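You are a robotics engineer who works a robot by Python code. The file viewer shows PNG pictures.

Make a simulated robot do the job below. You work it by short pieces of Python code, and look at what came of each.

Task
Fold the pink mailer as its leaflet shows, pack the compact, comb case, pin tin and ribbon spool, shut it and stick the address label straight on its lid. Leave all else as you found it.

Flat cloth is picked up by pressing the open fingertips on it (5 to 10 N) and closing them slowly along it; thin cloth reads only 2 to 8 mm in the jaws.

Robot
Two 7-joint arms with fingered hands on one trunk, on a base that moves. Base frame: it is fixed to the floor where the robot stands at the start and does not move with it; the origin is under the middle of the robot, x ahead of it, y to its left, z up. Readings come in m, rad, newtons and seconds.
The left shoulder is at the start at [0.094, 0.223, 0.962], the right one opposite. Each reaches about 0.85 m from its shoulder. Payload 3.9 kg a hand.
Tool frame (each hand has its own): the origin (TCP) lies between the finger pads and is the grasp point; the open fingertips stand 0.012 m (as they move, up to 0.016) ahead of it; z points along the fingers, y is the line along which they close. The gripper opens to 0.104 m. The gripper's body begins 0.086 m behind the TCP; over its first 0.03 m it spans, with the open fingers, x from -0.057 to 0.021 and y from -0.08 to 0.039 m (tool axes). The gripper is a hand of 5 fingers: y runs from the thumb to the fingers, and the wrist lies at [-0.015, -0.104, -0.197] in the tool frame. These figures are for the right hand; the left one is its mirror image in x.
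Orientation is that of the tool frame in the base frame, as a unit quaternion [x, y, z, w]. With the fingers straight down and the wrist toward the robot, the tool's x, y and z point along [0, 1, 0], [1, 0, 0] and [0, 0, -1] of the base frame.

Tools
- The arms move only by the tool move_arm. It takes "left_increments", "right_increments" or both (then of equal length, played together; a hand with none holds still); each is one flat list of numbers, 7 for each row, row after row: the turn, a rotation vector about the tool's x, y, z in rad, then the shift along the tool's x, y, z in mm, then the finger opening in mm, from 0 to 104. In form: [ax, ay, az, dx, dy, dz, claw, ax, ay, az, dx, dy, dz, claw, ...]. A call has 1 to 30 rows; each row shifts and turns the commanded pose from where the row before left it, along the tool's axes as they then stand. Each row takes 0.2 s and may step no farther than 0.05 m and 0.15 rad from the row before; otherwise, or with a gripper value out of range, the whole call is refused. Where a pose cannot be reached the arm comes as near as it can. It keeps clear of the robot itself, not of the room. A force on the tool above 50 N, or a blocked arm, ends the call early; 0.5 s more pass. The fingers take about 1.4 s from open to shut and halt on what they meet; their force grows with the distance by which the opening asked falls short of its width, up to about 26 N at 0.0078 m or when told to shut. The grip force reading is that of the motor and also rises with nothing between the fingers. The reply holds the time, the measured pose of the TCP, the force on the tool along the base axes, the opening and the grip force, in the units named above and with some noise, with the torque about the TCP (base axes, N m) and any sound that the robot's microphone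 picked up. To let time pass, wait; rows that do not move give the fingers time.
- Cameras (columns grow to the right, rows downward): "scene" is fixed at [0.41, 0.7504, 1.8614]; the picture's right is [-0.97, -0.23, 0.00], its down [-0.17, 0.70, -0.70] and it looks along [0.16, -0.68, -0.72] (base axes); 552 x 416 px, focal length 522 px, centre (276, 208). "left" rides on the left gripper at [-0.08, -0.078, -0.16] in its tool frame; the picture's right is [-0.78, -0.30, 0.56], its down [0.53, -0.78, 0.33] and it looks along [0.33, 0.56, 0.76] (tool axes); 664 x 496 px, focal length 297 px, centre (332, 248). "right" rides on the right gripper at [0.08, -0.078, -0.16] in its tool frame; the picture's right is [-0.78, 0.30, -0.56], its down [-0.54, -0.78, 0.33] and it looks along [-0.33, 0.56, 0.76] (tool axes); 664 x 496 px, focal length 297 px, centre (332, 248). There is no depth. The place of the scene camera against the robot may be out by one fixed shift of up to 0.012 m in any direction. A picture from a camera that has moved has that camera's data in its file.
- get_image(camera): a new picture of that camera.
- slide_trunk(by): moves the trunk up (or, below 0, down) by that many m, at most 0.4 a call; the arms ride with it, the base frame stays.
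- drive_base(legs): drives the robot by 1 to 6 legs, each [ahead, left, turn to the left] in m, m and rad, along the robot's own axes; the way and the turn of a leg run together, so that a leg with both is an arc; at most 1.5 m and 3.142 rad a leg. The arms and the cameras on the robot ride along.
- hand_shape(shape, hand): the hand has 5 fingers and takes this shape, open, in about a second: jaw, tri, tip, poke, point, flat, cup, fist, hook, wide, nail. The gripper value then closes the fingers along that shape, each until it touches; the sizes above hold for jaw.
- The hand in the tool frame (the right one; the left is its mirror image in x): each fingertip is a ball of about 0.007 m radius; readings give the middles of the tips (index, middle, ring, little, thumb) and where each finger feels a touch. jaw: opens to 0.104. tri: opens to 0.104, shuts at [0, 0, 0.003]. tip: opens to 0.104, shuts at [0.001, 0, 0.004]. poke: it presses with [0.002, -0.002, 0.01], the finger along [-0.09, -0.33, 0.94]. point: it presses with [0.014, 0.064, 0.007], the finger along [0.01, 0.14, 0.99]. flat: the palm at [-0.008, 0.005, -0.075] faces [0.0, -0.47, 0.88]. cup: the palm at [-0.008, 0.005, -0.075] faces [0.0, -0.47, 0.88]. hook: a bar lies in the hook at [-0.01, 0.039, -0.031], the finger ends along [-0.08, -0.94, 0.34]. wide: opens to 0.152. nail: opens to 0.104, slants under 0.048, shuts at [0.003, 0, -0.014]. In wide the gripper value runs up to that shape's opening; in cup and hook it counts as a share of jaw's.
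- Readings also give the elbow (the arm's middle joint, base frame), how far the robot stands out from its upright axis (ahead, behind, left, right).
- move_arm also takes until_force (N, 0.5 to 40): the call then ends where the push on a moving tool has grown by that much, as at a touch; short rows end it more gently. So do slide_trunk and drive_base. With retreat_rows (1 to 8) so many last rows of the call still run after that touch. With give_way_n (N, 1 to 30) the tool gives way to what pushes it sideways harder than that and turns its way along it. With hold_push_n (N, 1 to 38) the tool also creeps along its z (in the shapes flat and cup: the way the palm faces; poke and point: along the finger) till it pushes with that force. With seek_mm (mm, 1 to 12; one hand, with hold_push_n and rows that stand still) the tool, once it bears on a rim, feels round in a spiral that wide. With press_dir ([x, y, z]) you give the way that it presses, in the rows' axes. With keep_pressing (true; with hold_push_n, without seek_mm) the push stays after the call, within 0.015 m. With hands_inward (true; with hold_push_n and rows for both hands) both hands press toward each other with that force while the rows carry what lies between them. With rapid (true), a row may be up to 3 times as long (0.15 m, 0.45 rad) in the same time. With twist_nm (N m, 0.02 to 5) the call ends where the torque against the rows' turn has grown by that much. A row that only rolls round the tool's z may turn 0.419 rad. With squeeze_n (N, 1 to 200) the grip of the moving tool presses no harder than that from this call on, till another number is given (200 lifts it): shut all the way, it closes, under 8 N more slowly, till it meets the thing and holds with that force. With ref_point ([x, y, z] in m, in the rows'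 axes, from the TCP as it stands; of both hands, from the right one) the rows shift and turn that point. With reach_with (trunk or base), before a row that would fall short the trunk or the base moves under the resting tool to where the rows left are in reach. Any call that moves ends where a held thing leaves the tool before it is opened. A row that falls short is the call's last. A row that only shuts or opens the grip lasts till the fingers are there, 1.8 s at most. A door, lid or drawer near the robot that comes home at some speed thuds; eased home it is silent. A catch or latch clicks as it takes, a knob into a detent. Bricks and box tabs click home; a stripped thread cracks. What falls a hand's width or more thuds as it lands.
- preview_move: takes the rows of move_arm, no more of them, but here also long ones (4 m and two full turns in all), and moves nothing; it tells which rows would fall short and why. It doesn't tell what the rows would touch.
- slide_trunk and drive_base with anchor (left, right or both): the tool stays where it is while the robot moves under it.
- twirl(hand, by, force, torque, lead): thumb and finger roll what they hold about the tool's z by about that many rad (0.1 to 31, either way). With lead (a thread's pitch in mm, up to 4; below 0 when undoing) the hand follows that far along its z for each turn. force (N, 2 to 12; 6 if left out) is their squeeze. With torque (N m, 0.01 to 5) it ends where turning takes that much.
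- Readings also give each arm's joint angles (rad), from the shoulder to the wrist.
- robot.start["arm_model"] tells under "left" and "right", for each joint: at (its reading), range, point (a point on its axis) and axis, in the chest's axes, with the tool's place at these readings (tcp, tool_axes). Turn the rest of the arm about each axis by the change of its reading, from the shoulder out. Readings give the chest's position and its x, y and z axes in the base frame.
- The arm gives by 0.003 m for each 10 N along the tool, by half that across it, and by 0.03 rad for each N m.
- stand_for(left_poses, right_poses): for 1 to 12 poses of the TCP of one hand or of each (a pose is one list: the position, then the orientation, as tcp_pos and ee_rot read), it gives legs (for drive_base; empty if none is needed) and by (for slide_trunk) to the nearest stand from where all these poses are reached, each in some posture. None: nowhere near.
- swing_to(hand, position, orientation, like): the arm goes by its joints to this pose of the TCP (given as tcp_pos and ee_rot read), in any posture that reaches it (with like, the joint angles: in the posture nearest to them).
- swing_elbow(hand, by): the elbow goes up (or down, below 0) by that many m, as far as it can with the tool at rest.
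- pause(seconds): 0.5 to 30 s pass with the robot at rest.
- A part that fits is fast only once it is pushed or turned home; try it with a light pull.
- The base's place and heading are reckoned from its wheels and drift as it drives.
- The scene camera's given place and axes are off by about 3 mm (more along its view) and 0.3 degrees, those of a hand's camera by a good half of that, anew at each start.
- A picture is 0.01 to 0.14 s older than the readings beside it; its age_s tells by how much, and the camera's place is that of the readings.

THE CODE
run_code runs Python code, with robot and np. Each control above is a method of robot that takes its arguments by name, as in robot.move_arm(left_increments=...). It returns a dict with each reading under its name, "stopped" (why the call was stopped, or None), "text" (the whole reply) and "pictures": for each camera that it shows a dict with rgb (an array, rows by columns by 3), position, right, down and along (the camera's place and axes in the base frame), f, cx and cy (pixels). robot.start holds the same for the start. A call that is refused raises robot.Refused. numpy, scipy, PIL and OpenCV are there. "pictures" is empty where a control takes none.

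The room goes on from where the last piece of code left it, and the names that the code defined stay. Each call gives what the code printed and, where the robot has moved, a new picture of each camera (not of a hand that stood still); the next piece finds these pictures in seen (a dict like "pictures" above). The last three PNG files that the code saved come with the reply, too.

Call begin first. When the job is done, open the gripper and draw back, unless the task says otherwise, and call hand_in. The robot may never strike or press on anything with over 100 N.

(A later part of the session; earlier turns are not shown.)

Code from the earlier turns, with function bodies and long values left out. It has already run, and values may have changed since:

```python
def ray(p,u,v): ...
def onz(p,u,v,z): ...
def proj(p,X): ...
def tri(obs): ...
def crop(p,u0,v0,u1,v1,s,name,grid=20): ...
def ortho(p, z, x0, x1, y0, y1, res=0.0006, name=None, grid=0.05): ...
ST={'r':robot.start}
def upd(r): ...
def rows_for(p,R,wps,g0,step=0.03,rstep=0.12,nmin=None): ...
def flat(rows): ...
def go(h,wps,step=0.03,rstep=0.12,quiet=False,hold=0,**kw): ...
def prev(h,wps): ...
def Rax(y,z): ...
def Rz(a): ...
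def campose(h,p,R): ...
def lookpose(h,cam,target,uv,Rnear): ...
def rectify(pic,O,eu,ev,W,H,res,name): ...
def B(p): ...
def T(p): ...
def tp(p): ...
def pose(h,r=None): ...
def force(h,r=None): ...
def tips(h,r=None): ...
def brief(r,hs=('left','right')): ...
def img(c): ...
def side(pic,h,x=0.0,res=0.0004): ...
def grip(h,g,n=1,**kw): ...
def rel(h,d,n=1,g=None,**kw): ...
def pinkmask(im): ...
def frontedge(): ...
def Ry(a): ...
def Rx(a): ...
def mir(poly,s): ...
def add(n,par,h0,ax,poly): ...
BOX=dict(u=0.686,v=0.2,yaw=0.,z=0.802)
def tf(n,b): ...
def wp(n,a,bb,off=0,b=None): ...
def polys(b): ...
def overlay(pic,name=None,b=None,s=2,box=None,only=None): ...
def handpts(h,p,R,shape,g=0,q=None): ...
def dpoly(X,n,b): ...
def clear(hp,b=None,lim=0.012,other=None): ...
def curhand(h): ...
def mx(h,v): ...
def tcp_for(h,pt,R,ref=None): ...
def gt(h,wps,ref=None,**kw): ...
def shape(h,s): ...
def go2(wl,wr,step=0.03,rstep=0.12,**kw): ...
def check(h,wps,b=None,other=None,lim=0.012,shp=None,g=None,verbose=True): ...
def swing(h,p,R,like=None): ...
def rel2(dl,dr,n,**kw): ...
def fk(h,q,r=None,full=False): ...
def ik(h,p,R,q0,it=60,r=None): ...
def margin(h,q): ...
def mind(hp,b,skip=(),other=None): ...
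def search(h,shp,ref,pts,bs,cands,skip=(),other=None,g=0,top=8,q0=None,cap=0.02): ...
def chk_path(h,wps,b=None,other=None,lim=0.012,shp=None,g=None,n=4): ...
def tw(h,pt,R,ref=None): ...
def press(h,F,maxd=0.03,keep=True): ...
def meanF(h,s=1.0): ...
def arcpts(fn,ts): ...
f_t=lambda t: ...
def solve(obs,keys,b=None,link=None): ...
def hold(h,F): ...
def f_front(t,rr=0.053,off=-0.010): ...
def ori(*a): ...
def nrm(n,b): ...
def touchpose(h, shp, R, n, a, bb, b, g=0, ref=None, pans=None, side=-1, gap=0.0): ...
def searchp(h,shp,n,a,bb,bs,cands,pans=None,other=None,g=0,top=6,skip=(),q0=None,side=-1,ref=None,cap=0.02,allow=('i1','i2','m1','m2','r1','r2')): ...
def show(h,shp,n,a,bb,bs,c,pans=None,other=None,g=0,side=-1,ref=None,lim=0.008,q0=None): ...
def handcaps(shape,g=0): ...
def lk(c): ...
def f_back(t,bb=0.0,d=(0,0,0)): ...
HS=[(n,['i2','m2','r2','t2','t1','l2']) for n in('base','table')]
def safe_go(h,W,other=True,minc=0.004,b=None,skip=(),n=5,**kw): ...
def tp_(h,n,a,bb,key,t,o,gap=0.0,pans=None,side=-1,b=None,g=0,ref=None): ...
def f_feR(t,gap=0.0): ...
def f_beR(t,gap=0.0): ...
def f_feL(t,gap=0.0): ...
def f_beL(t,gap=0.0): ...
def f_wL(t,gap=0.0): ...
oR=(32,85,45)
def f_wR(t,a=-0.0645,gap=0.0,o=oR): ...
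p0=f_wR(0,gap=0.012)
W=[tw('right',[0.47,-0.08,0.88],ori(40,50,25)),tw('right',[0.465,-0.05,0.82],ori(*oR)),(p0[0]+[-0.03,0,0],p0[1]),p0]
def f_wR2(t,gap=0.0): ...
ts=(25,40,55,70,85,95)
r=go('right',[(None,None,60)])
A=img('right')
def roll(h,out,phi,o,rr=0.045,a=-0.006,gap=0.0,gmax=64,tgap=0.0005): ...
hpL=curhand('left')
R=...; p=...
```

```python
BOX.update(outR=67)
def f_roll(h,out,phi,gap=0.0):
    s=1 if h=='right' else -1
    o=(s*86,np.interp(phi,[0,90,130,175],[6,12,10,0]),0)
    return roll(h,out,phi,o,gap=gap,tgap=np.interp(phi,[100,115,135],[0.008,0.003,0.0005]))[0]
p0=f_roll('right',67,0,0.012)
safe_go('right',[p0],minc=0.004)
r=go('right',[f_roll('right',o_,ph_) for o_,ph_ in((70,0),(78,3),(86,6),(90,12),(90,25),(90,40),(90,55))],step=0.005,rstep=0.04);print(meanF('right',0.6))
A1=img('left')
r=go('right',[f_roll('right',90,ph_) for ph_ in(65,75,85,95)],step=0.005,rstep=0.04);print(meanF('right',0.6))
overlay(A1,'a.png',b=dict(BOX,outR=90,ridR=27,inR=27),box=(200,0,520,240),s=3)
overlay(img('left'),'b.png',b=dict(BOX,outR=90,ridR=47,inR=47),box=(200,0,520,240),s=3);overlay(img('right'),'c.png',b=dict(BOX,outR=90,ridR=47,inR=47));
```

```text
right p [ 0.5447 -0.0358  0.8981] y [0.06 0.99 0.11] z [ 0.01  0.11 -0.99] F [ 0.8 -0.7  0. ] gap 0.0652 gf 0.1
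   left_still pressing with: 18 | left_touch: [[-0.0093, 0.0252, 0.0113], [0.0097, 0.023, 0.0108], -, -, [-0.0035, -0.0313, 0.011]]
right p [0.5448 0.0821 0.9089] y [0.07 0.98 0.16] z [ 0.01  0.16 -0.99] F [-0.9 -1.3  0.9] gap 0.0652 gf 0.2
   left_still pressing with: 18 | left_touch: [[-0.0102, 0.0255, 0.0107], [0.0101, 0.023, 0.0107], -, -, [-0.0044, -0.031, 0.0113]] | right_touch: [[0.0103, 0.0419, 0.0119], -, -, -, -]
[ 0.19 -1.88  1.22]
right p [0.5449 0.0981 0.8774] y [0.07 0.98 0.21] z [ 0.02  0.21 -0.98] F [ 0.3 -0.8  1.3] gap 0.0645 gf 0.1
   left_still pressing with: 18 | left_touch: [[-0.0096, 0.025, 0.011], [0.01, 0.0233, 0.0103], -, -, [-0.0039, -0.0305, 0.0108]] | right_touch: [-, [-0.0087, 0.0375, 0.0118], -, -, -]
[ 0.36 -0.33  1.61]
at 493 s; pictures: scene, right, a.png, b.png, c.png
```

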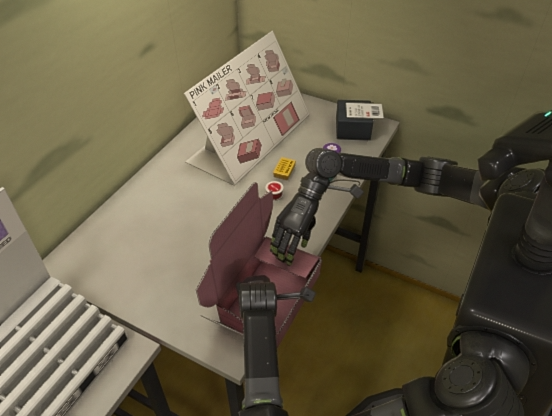

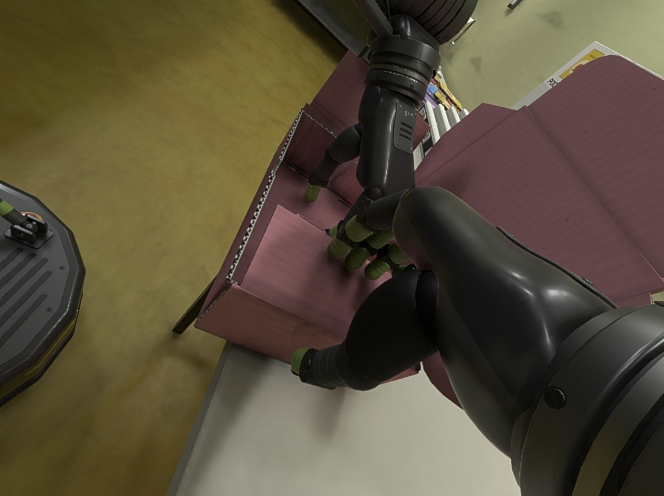

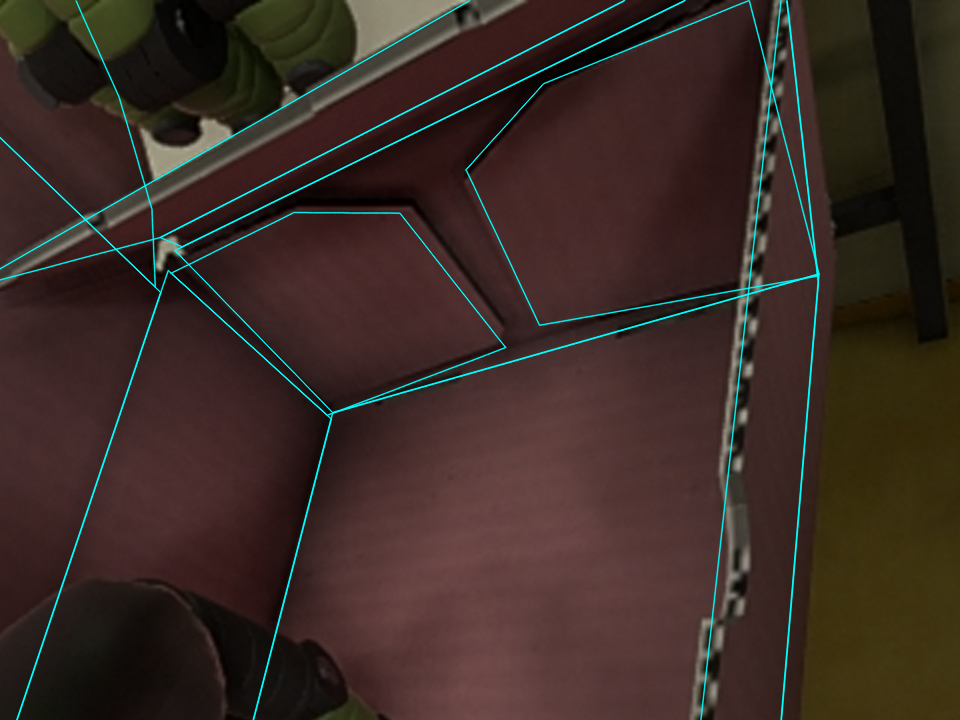

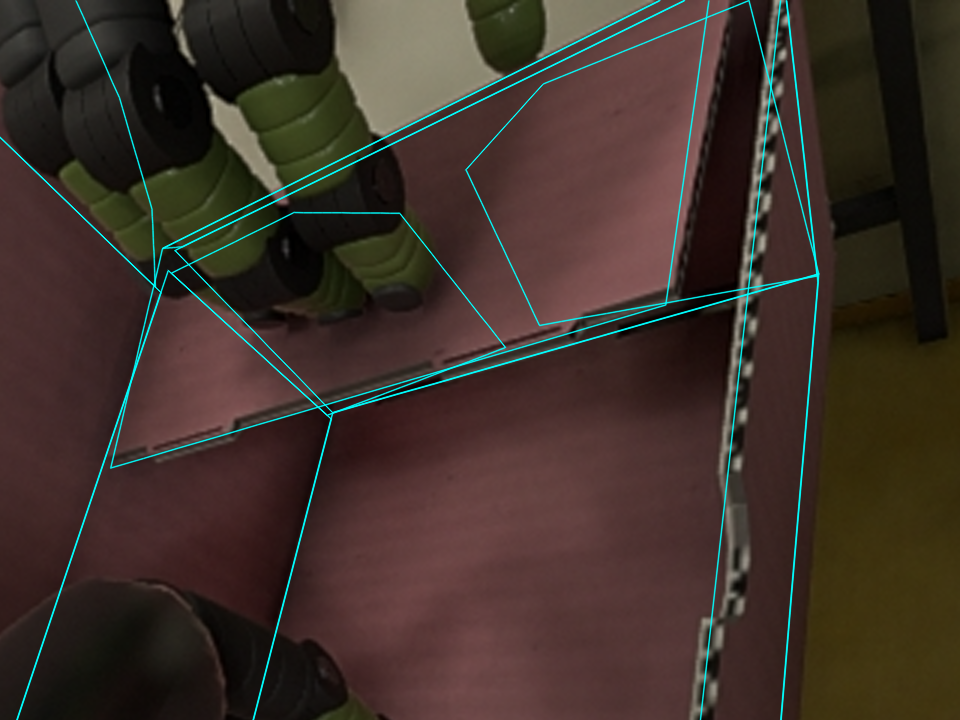

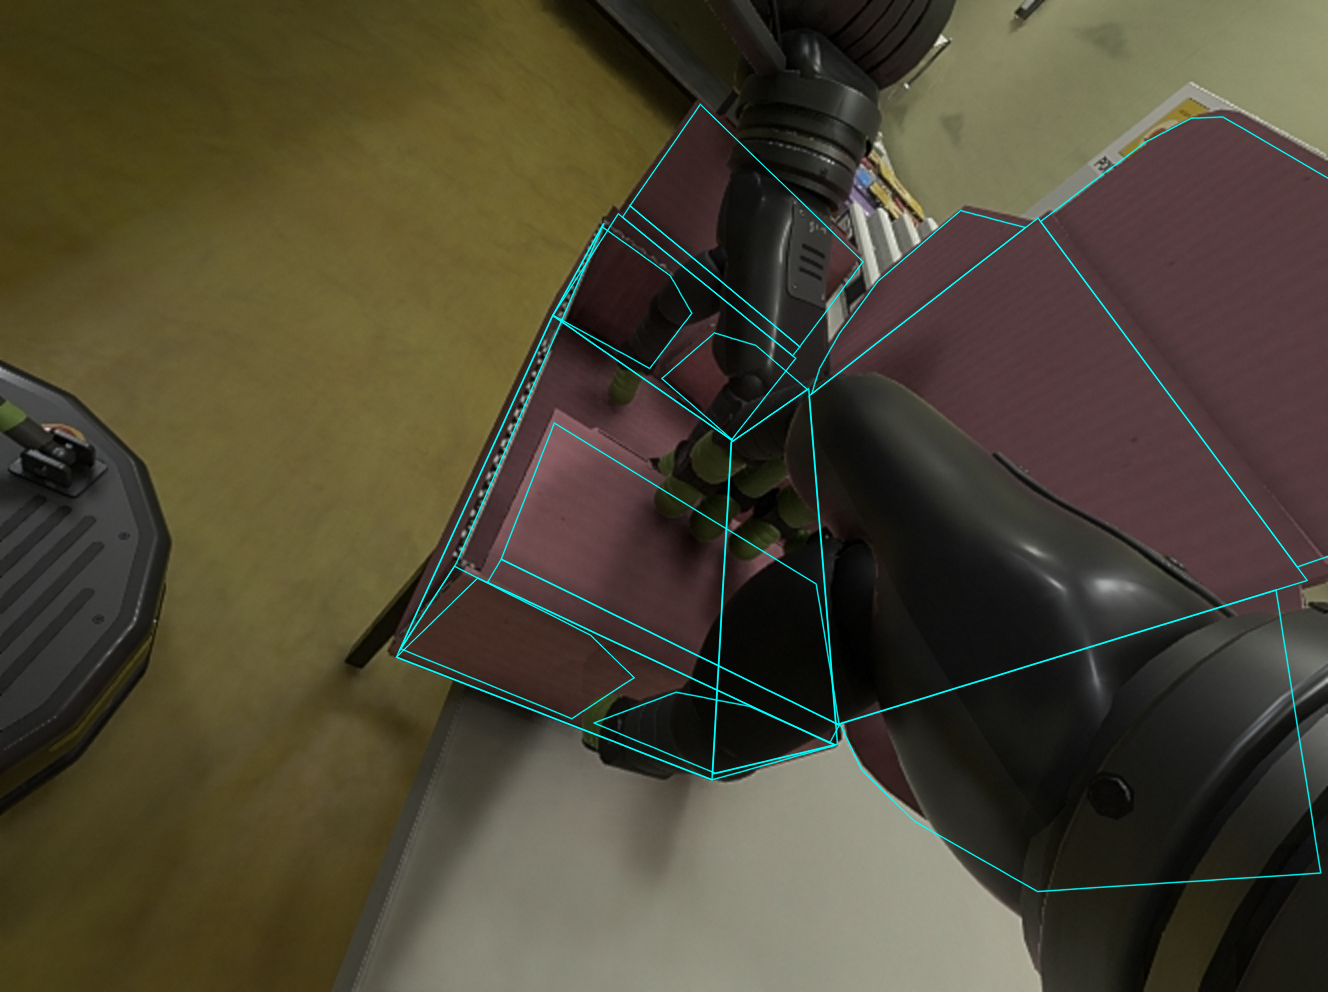

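```python
r=go('right',[f_roll('right',90,ph_) for ph_ in(105,115,125,135,145)],step=0.004,rstep=0.04,hold=2);print(meanF('right',0.6),tips('right'))
b=dict(BOX,outR=90,ridR=72,inR=72)
overlay(img('left'),'b.png',b=b,box=(200,0,520,240),s=3);overlay(img('right'),'c.png',b=b,box=(150,130,470,420),s=3);
```

```text
right p [0.5453 0.0988 0.8412] y [0.08 0.99 0.12] z [ 0.01  0.12 -0.99] F [ 0.8 -1.4  3.8] gap 0.0344 gf 2.2
   left_mean force: [-0.95, 1.58, 16.96] | left_still pressing with: 18 | left_touch: [[-0.0103, 0.0253, 0.0106], [0.0103, 0.023, 0.0113], -, -, [-0.004, -0.0309, 0.0105]] | right_mean force: [-0.51, -1.93, 4.22] | right_touch: [[0.0052, 0.0179, 0.0074], [-0.0127, 0.0206, 0.0089], [-0.0285, 0.0193, 0.0038], -, [-0.0001, -0.0185, 0.0042]]
[-0.11 -1.38  3.9 ] [[0.5421 0.1235 0.8406]
 [0.5591 0.124  0.8409]
 [0.5746 0.1203 0.8444]
 [0.5902 0.1163 0.8567]
 [0.5446 0.0736 0.8362]]
at 496 s; pictures: scene, right, b.png, c.png
```

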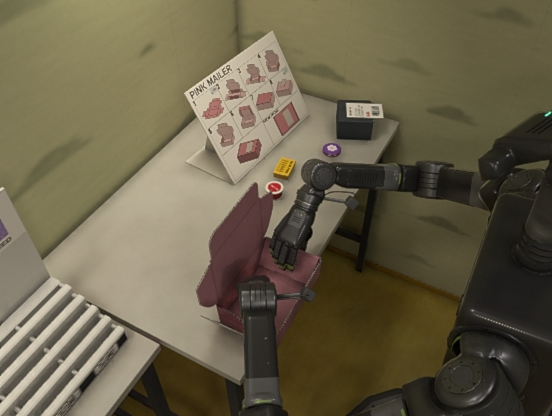

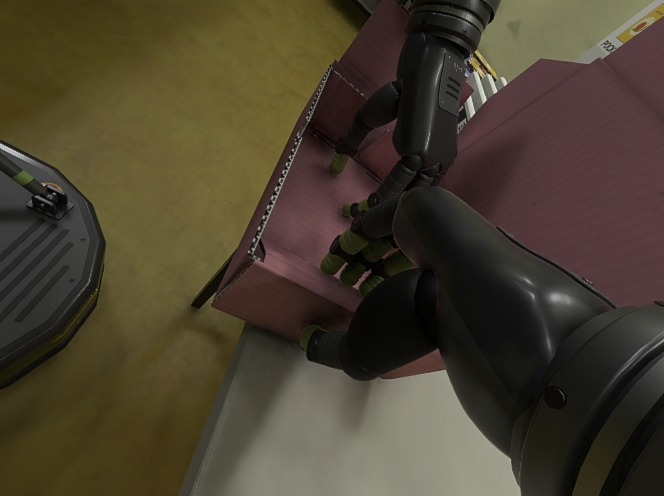

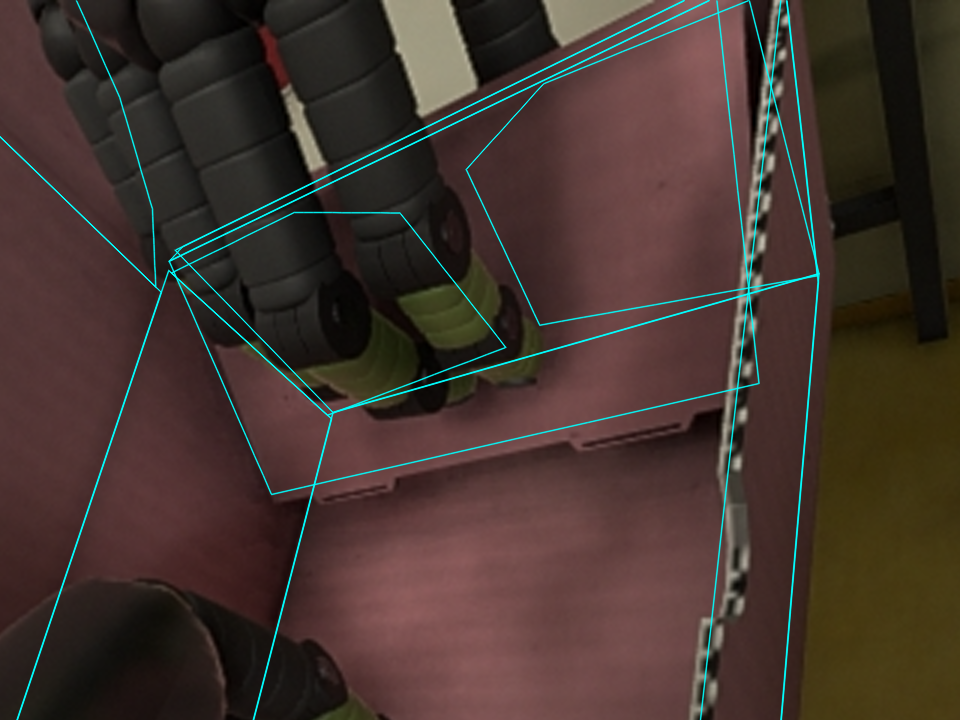

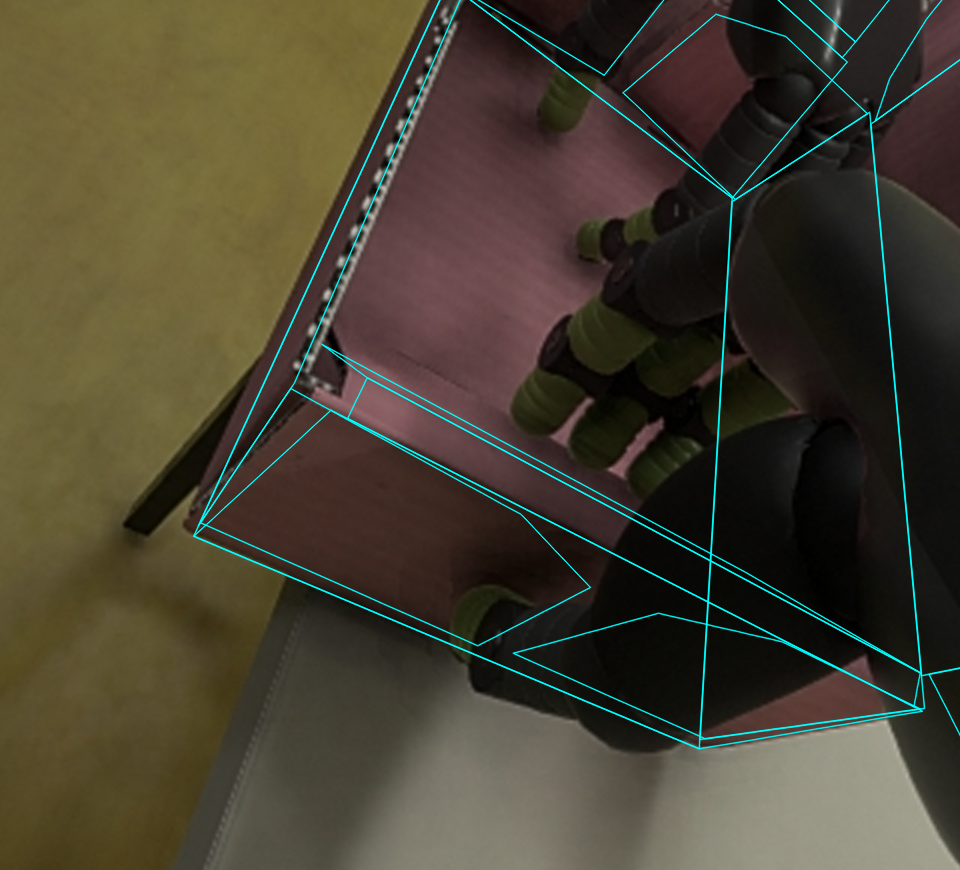

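```python
r=go('right',[f_roll('right',90,ph_) for ph_ in(153,161,168,175)],step=0.003,rstep=0.04,hold=2);print(tips('right'))
A1=img('left')
r=grip('right',6,3,squeeze_n=14);brief(r,('right',));print(tips('right'))
b=dict(BOX,outR=90,ridR=90,inR=90)
overlay(A1,'a.png',b=b,box=(200,0,520,240),s=3,only=['base']);overlay(img('left'),'b.png',b=b,box=(200,0,520,240),s=3,only=['base']);
```

```text
right p [0.5462 0.0917 0.8335] y [ 0.07  1.   -0.  ] z [ 0. -0. -1.] F [ 0.5 -1.1  6. ] gap 0.0234 gf 19.5
   left_mean force: [-0.98, 0.79, 17.19] | left_still pressing with: 18 | left_touch: [[-0.0103, 0.0259, 0.011], [0.01, 0.0225, 0.0114], -, -, [-0.0034, -0.0303, 0.0101]] | right_mean force: [-0.44, -0.88, 6.35] | right_touch: [[0.0067, 0.0125, 0.0051], [-0.0129, 0.0144, 0.0054], [-0.0267, 0.0145, 0.0015], -, [-0.0006, -0.0105, 0.0023]]
[[0.5413 0.1098 0.8311]
 [0.5586 0.1105 0.8302]
 [0.5737 0.1094 0.8345]
 [0.5895 0.1061 0.8454]
 [0.5449 0.0755 0.8318]]
right p [0.5462 0.0913 0.8336] y [ 0.07  1.   -0.  ] z [ 0. -0. -1.] F [ 0.1 -2.1  7.4] gap 0.0214 gf 14.0
   left_mean force: [-0.96, 1.44, 16.93] | left_still pressing with: 18 | left_touch: [[-0.0097, 0.0252, 0.0111], [0.01, 0.0229, 0.011], -, -, [-0.0044, -0.0305, 0.0113]] | right_mean force: [-0.73, -1.57, 6.86] | right_touch: [[0.0059, 0.0122, 0.006], [-0.012, 0.0135, 0.0046], [-0.0278, 0.0129, 0.0021], -, [0.0009, -0.0113, 0.0023]]
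[[0.5404 0.1072 0.831 ]
 [0.5587 0.1078 0.8306]
 [0.5759 0.1076 0.8333]
 [0.59   0.1043 0.8457]
 [0.5449 0.0751 0.8319]]
at 500 s; pictures: scene, right, a.png, b.png
```

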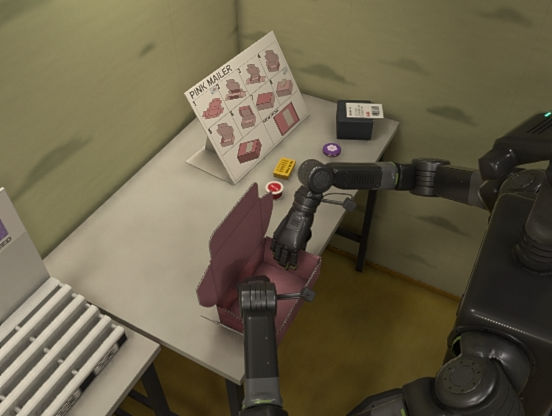

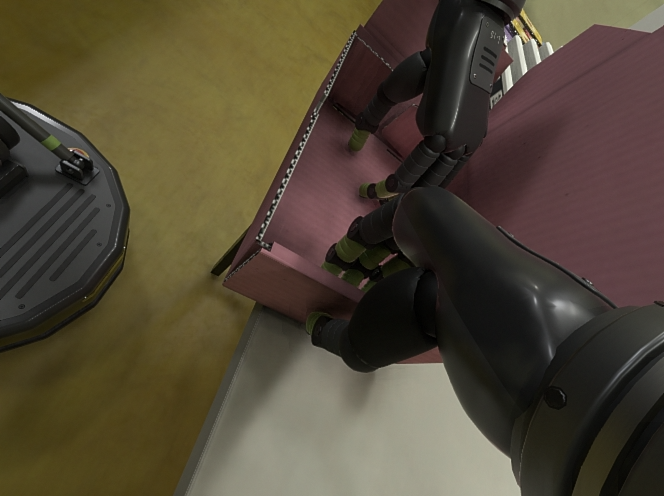

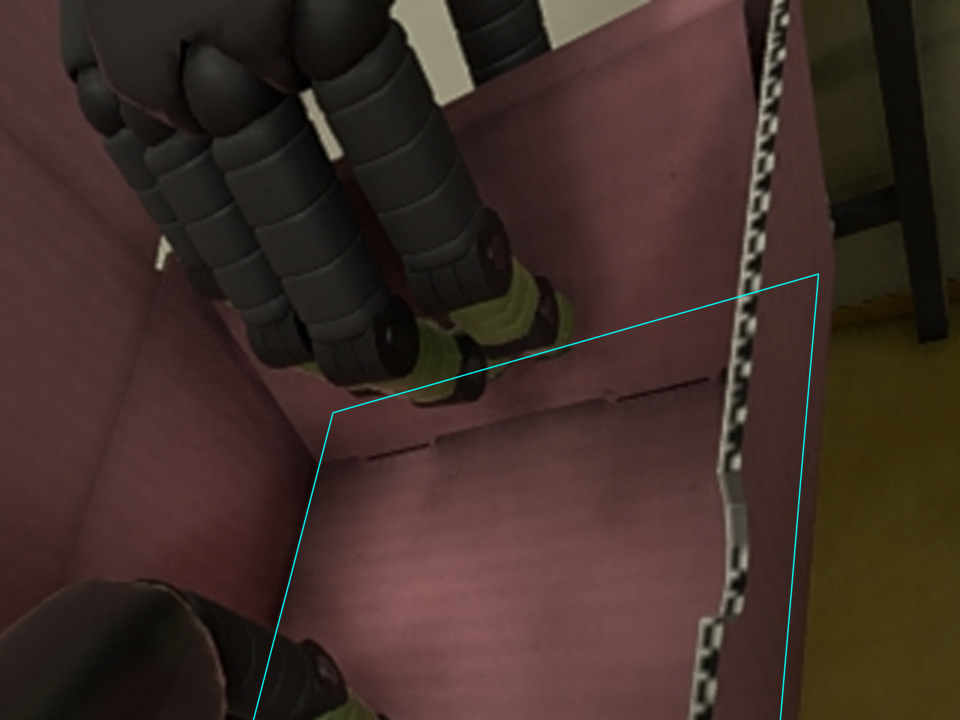

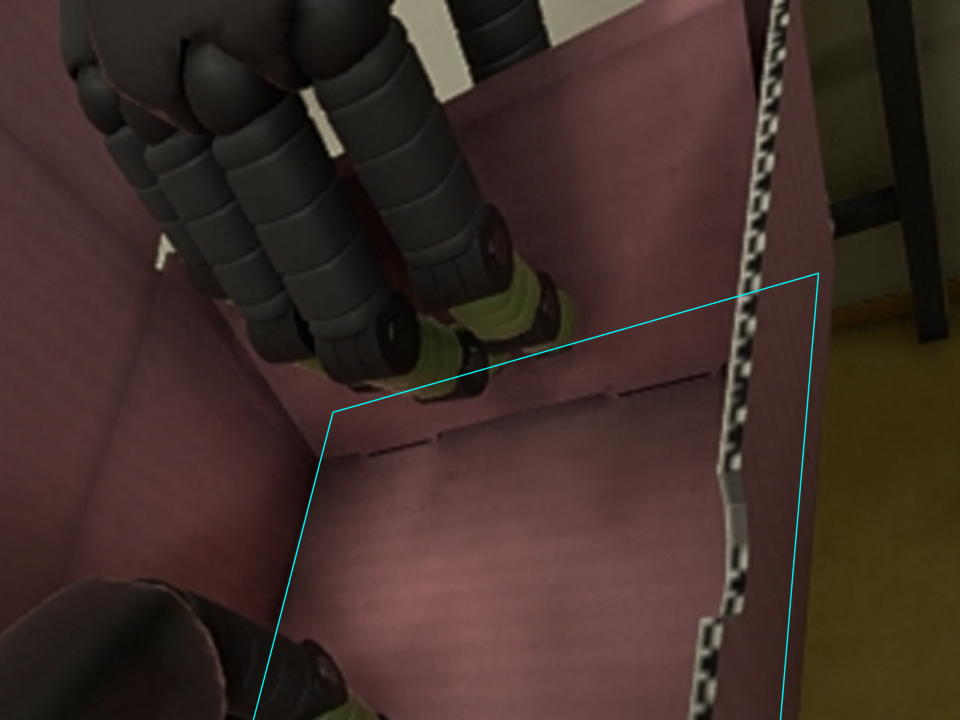

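```python
r=rel('right',[0,-0.001,0.003],3);brief(r,('right',))
r=grip('right',0,5,squeeze_n=24);brief(r,('right',));print(tips('right'))
overlay(img('left'),'b.png',b=b,box=(200,0,520,240),s=3,only=['base']);crop(img('right'),200,200,400,360,5,'c.png')
```

```text
right p [0.5449 0.0921 0.8349] y [ 0.07  1.   -0.  ] z [ 0. -0. -1.] F [ 0.6 -0.4  2.8] gap 0.0213 gf 14.1
   left_still pressing with: 18 | left_touch: [[-0.0101, 0.0258, 0.0107], [0.0098, 0.0226, 0.0105], -, -, [-0.0037, -0.031, 0.0108]] | right_touch: [[0.0059, 0.0123, 0.0052], [-0.0113, 0.0128, 0.0048], [-0.0284, 0.013, 0.0022], -, [0.0009, -0.0112, 0.0021]]
right p [0.5463 0.0906 0.8349] y [ 0.07  1.   -0.  ] z [ 0. -0. -1.] F [ 1.8 -2.1  2.9] gap 0.0182 gf 24.4
   left_mean force: [-1.96, 1.91, 17.59] | left_still pressing with: 18 | left_touch: [[-0.0099, 0.0249, 0.011], [0.0108, 0.0227, 0.0113], -, -, [-0.0035, -0.0311, 0.0111]] | right_mean force: [1.28, -1.58, 2.18] | right_touch: [[0.0066, 0.0106, 0.004], [-0.0106, 0.0113, 0.0049], [-0.0267, 0.0123, 0.0005], [-0.0425, 0.0088, -0.0114], [-0.0006, -0.01, 0.0014]]
[[0.5405 0.1059 0.8325]
 [0.5572 0.1055 0.8314]
 [0.5741 0.1058 0.8359]
 [0.5898 0.1025 0.8472]
 [0.5454 0.0757 0.8319]]
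at 503 s; pictures: scene, right, b.png, c.png
```

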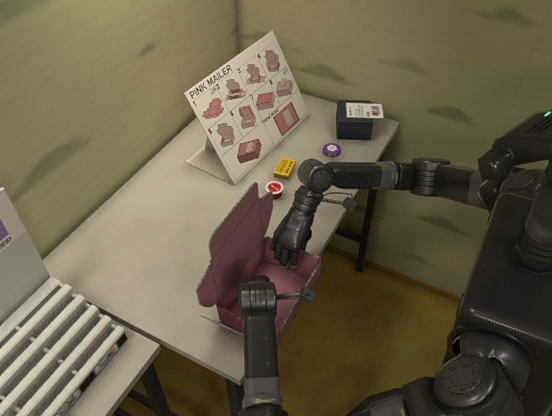

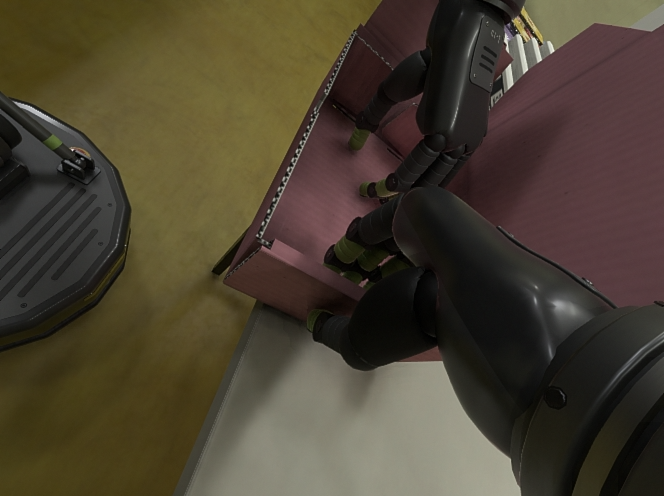

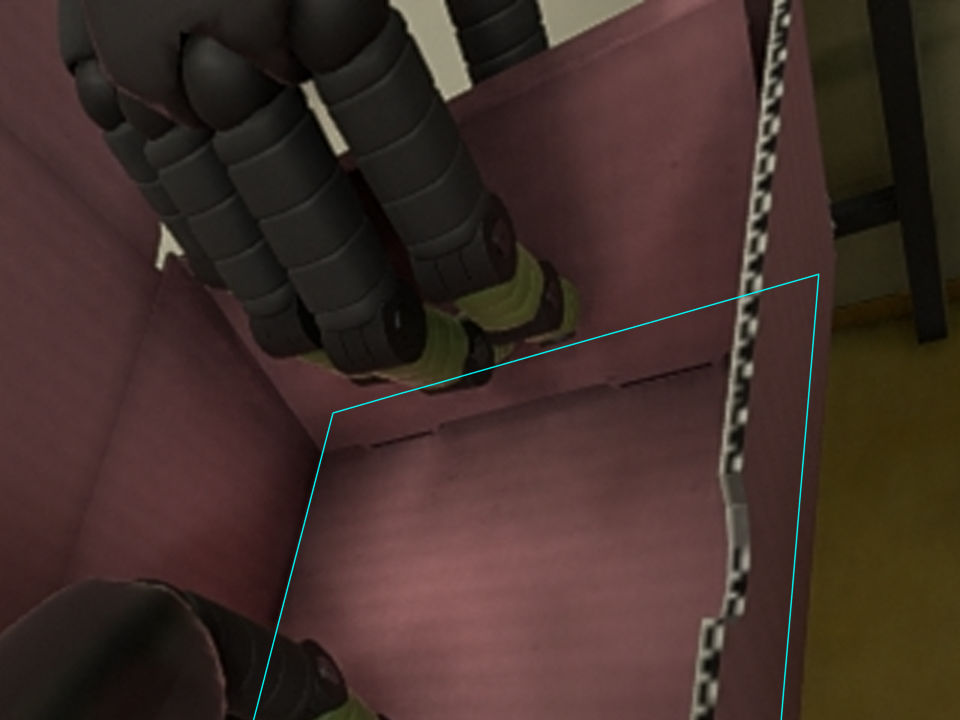

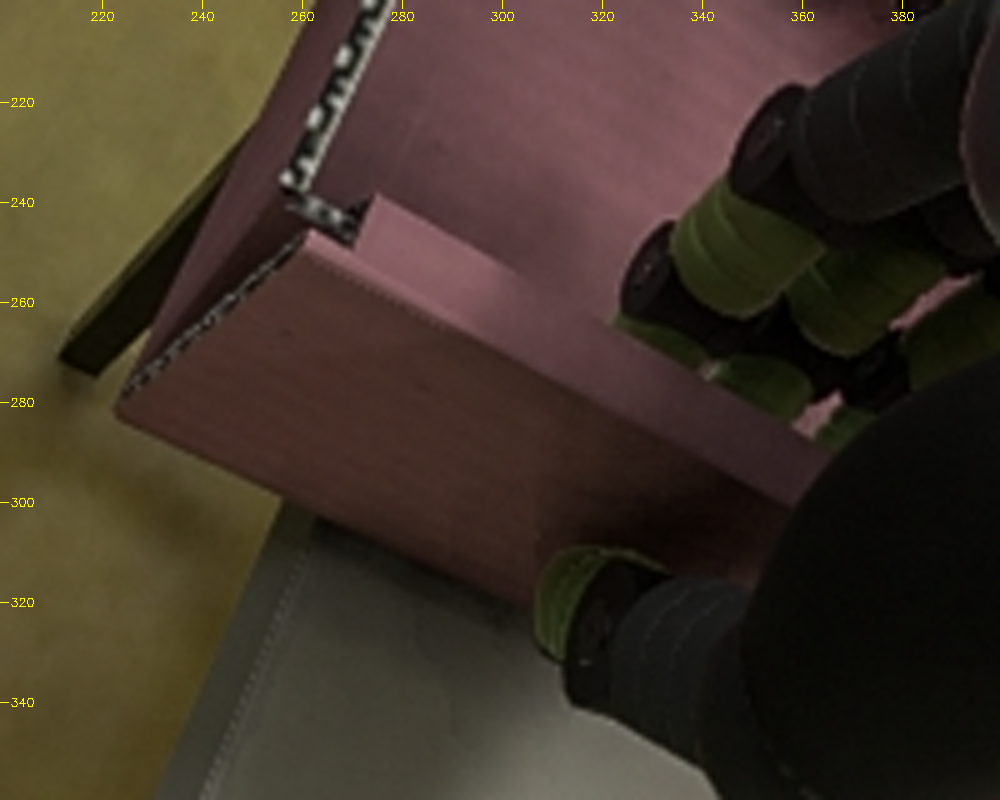

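```python
A=img('left');Bp=img('right')
print('edge',onz(A,373,135,0.802),onz(A,312,150,0.802),onz(A,441,119,0.802))
print('ridge corners',onz(Bp,261,245,0.873),onz(Bp,270,249.5,0.873),onz(Bp,275,238.5,0.873),'bottom',onz(Bp,223,282,0.799),'front wall top',onz(Bp,257,237,0.87))
crop(A,280,90,460,180,6,'a.png')
```

```text
edge [0.5648 0.1033 0.802 ] [0.6304 0.1033 0.802 ] [0.5099 0.1039 0.802 ]
ridge corners [0.4859 0.0826 0.873 ] [0.4906 0.0828 0.873 ] [0.4907 0.0893 0.873 ] bottom [0.4883 0.0847 0.799 ] front wall top [0.4833 0.0869 0.87  ]
at 504 s; pictures: a.png
```

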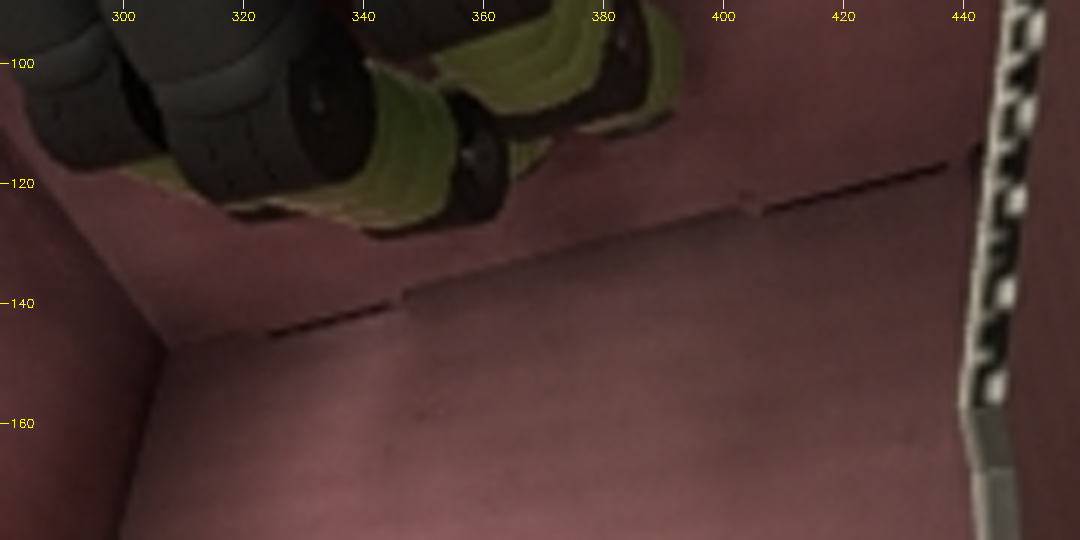

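```python
p,R=pose('right')
r=grip('right',32,2);brief(r,('right',))
r=go('right',[([p[0],0.0955,0.8185],ori(89,0))],step=0.004);print(tips('right'))
r=go('right',[([p[0],0.093,0.8185],ori(89,0),18)],step=0.002)
r=go('right',[([p[0],0.090,0.8185],ori(89,0),0)],step=0.001,squeeze_n=24,hold=3);print(tips('right'))
A=img('left');crop(A,280,70,460,180,6,'a.png')
```

```text
right p [0.5468 0.0886 0.8347] y [ 0.07  1.   -0.  ] z [ 0. -0. -1.] F [ 0.  -0.9  0.9] gap 0.0303 gf 0.2
   left_mean force: [-1.87, 1.41, 17.51] | left_still pressing with: 18 | left_touch: [[-0.0106, 0.0252, 0.0109], [0.0102, 0.023, 0.0111], -, -, [-0.0043, -0.0308, 0.0112]] | right_mean force: [0.51, -0.24, 0.78]
right p [0.5461 0.0987 0.818 ] y [ 0.02  1.   -0.  ] z [ 0. -0. -1.] F [-1.  -0.2  0.6] gap 0.0309 gf 0.2
   left_still pressing with: 18 | left_touch: [[-0.0102, 0.0248, 0.0105], [0.0101, 0.0233, 0.0108], -, -, [-0.0046, -0.0308, 0.0107]] | right_touch: [-, -, -, -, [0.0003, -0.0178, 0.0035]]
[[0.541  0.1223 0.8141]
 [0.5572 0.1216 0.8135]
 [0.5744 0.1221 0.8168]
 [0.588  0.1236 0.83  ]
 [0.5457 0.0734 0.8146]]
right p [0.5467 0.0894 0.8167] y [0.02 1.   0.  ] z [-0.  0. -1.] F [ 1.8 -5.6  0.2] gap 0.0194 gf 19.4
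   left_still pressing with: 18 | left_touch: [[-0.0097, 0.0252, 0.0098], [0.0105, 0.0233, 0.0114], -, -, [-0.0041, -0.0309, 0.0111]] | right_touch: [[0.0054, 0.0097, 0.003], [-0.0106, 0.0094, 0.0024], [-0.0267, 0.0092, 0.001], -, [0.0015, -0.0079, 0.0009]]
right p [0.5463 0.0886 0.8169] y [ 0.02  1.   -0.  ] z [-0. -0. -1.] F [-1.  -6.2 -3.1] gap 0.0107 gf 24.3
   left_mean force: [-0.48, 3.6, 18.31] | left_still pressing with: 18 | left_touch: [[-0.0101, 0.0249, 0.0128], [0.0103, 0.0228, 0.0104], -, -, [-0.0025, -0.0332, 0.0115]] | right_mean force: [-1.83, -6.58, -2.58] | right_touch: [[0.0054, 0.0039, 0.0021], [-0.0094, 0.0036, 0.0021], [-0.0274, 0.0044, 0.0004], [-0.0431, 0.0047, -0.0122], [0.0006, -0.0053, 0.0015]]
[[0.5415 0.0983 0.8152]
 [0.5573 0.0985 0.8145]
 [0.5738 0.098  0.8172]
 [0.589  0.0978 0.8286]
 [0.5461 0.0798 0.8145]]
at 510 s; pictures: scene, right, a.png
```

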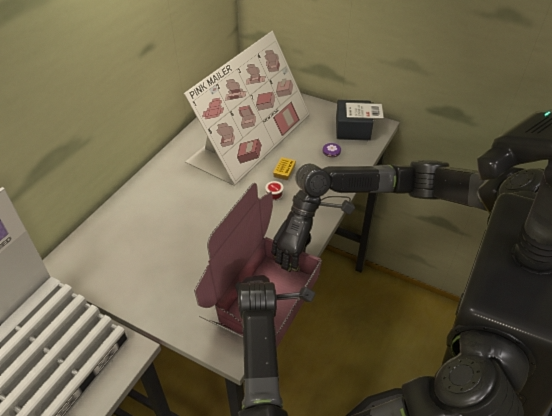

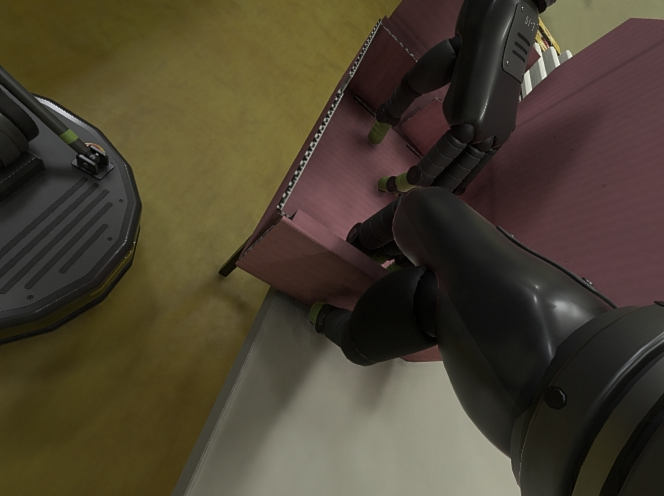

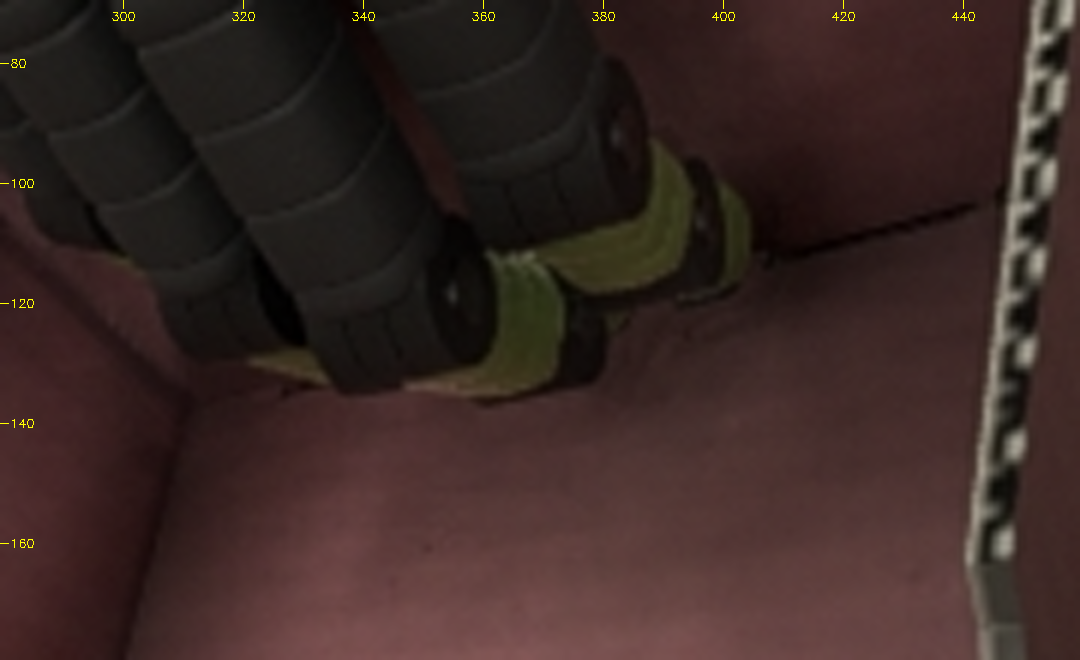

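```python
print([k for k in r if 'sound' in k or 'heard' in k or 'mic' in k])
r=rel('right',[0,-0.002,0],2);brief(r,('right',))
r=grip('right',0,5,squeeze_n=200);brief(r,('right',))
A=img('left');crop(A,280,70,460,180,6,'a.png')
r=grip('right',36,3);brief(r,('right',))
r=rel('right',[0,0,0.07],5);brief(r,('right',))
A=img('left');crop(A,240,0,480,180,5,'b.png')
```

```text
[]
right p [0.5461 0.0882 0.8173] y [ 0.02  1.   -0.  ] z [-0. -0. -1.] F [ 0.6 -3.7 -2. ] gap 0.0095 gf 24.0
   left_still pressing with: 18 | left_touch: [[-0.0095, 0.0246, 0.0119], [0.0102, 0.0231, 0.0116], -, -, [-0.0039, -0.0329, 0.011]] | right_touch: [[0.0062, 0.0041, 0.0026], [-0.0101, 0.0049, 0.0019], [-0.0274, 0.0052, 0.0004], [-0.0417, 0.0047, -0.0117], [0.0008, -0.0047, 0.0017]]
right p [0.5462 0.0882 0.8173] y [ 0.02  1.   -0.  ] z [-0. -0. -1.] F [ 1.1 -4.6 -3.2] gap 0.0091 gf 26.3
   left_mean force: [-0.89, 3.22, 18.34] | left_still pressing with: 18 | left_touch: [[-0.0097, 0.0247, 0.0122], [0.0099, 0.0223, 0.0106], -, -, [-0.0027, -0.0331, 0.0107]] | right_mean force: [-0.14, -3.53, -3.22] | right_touch: [[0.0066, 0.0042, 0.0024], [-0.0122, 0.0043, 0.0027], [-0.0271, 0.0053, 0.0003], [-0.0417, 0.0048, -0.0117], [0.0005, -0.0052, 0.0014]]
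right p [0.5448 0.0889 0.8177] y [ 0.02  1.   -0.  ] z [-0. -0. -1.] F [0.3 0.9 0. ] gap 0.0363 gf 0.0
   left_mean force: [-0.57, 2.54, 17.78] | left_still pressing with: 18 | left_touch: [[-0.0094, 0.0254, 0.012], [0.0092, 0.0234, 0.0115], -, -, [-0.0029, -0.0322, 0.0108]] | right_mean force: [0.2, -0.65, -0.46] | heard: click, click
right p [0.5458 0.0907 0.8901] y [ 0.02  1.   -0.  ] z [-0. -0. -1.] F [ 0.7 -0.2 -0.5] gap 0.0363 gf 0.1
   left_still pressing with: 18 | left_touch: [[-0.0097, 0.0252, 0.0113], [0.0098, 0.0235, 0.0113], -, -, [-0.0024, -0.0329, 0.0108]]
at 516 s; pictures: scene, right, a.png, b.png
```

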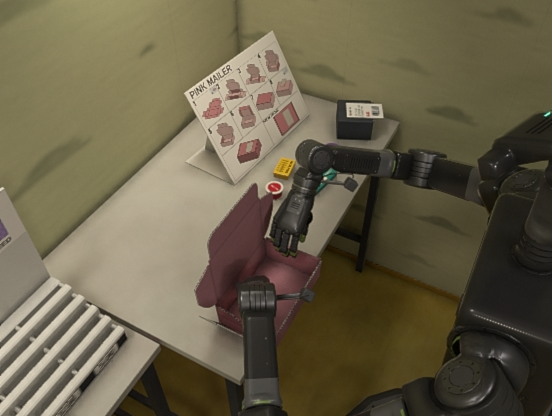

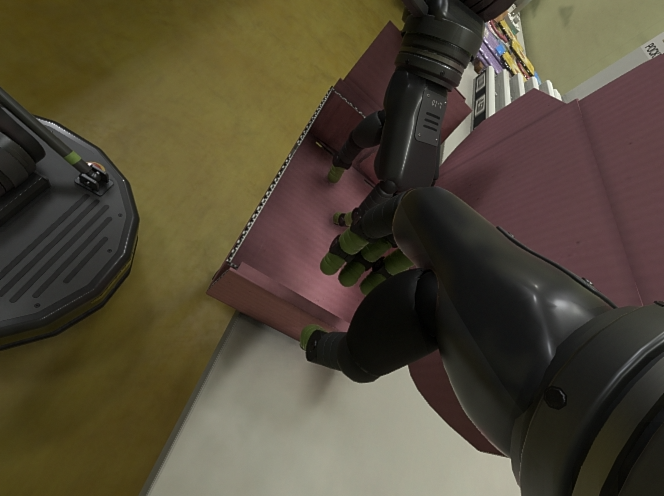

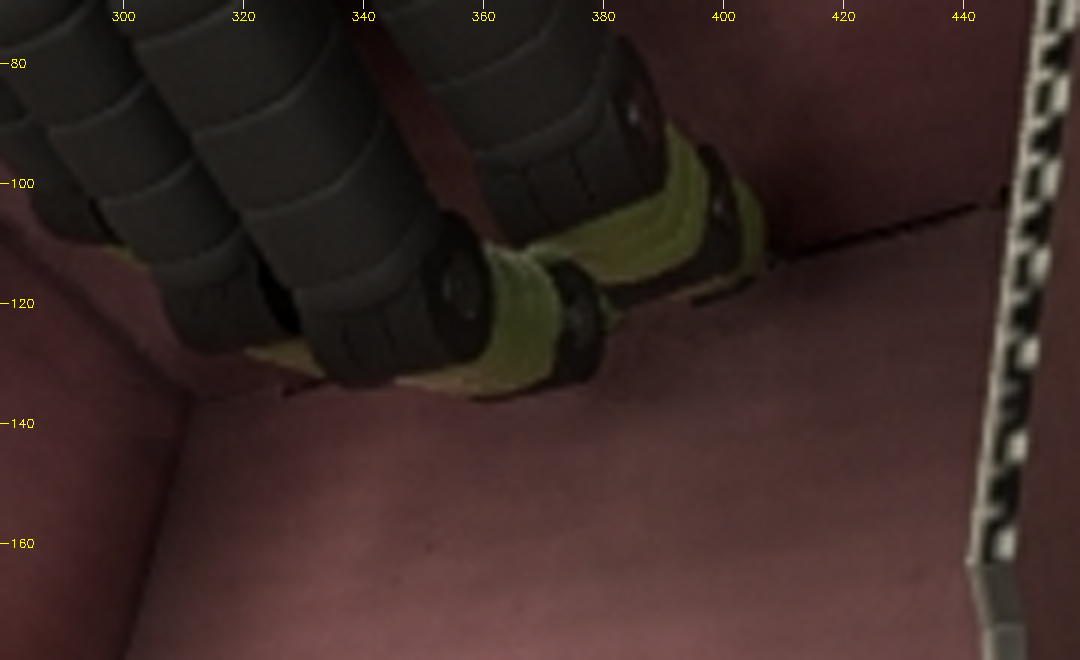

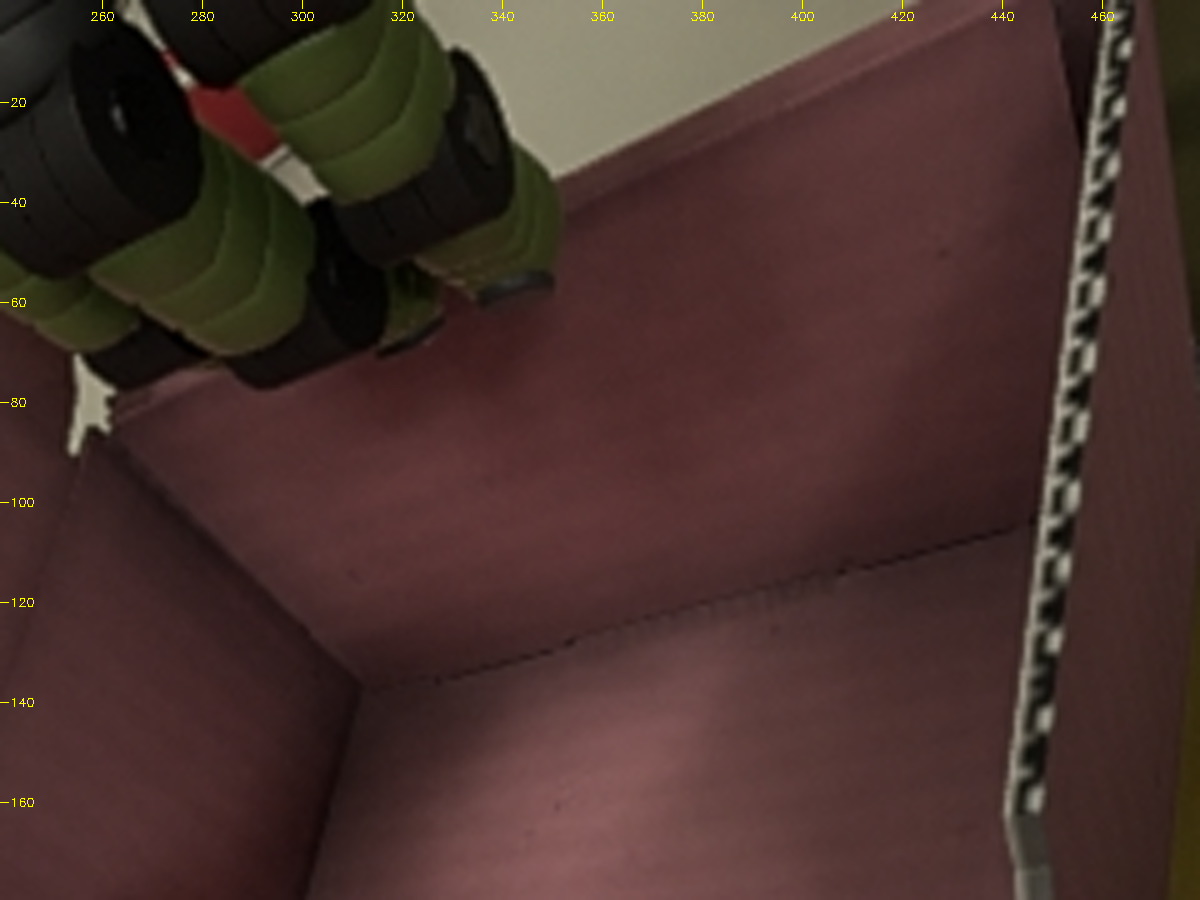

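```python
BOX.update(outR=90,ridR=90,inR=90,feR=90,beR=90)
r=go('right',[([0.52,0.0,0.96],ori(60,0),40)])
def unhold(h):
    r=rel(h,[0,0,0.012],3)
    r=rel(h,[0,0,0.008],2)
    if r['stopped']: r=rel(h,[0,0,0.004],1)
unhold('left')
safe_go('left',[(pose('left')[0]+[-0.01,0,0.12],None),([0.52,0.46,1.0],ori(-70,5))],skip=HS,minc=0.002)
A=img('left');Bp=img('right');overlay(A,'a.png');overlay(Bp,'b.png');
```

```text
right p [0.5191 0.0005 0.9594] y [0.5  0.86 0.  ] z [ 0.  0. -1.] F [-0.1  0.6  0.3] gap 0.04 gf 0.2
   left_still pressing with: 18 | left_touch: [[-0.0101, 0.0257, 0.0123], [0.0096, 0.0231, 0.0122], -, -, [-0.0029, -0.0326, 0.0112]]
left p [0.5216 0.4612 1.001 ] y [ 0.34 -0.93  0.09] z [ 0.03 -0.08 -1.  ] F [-0.2 -0.4 -0.9] gap 0.0399 gf 0.1
at 524 s; pictures: scene, right, left, a.png, b.png
```

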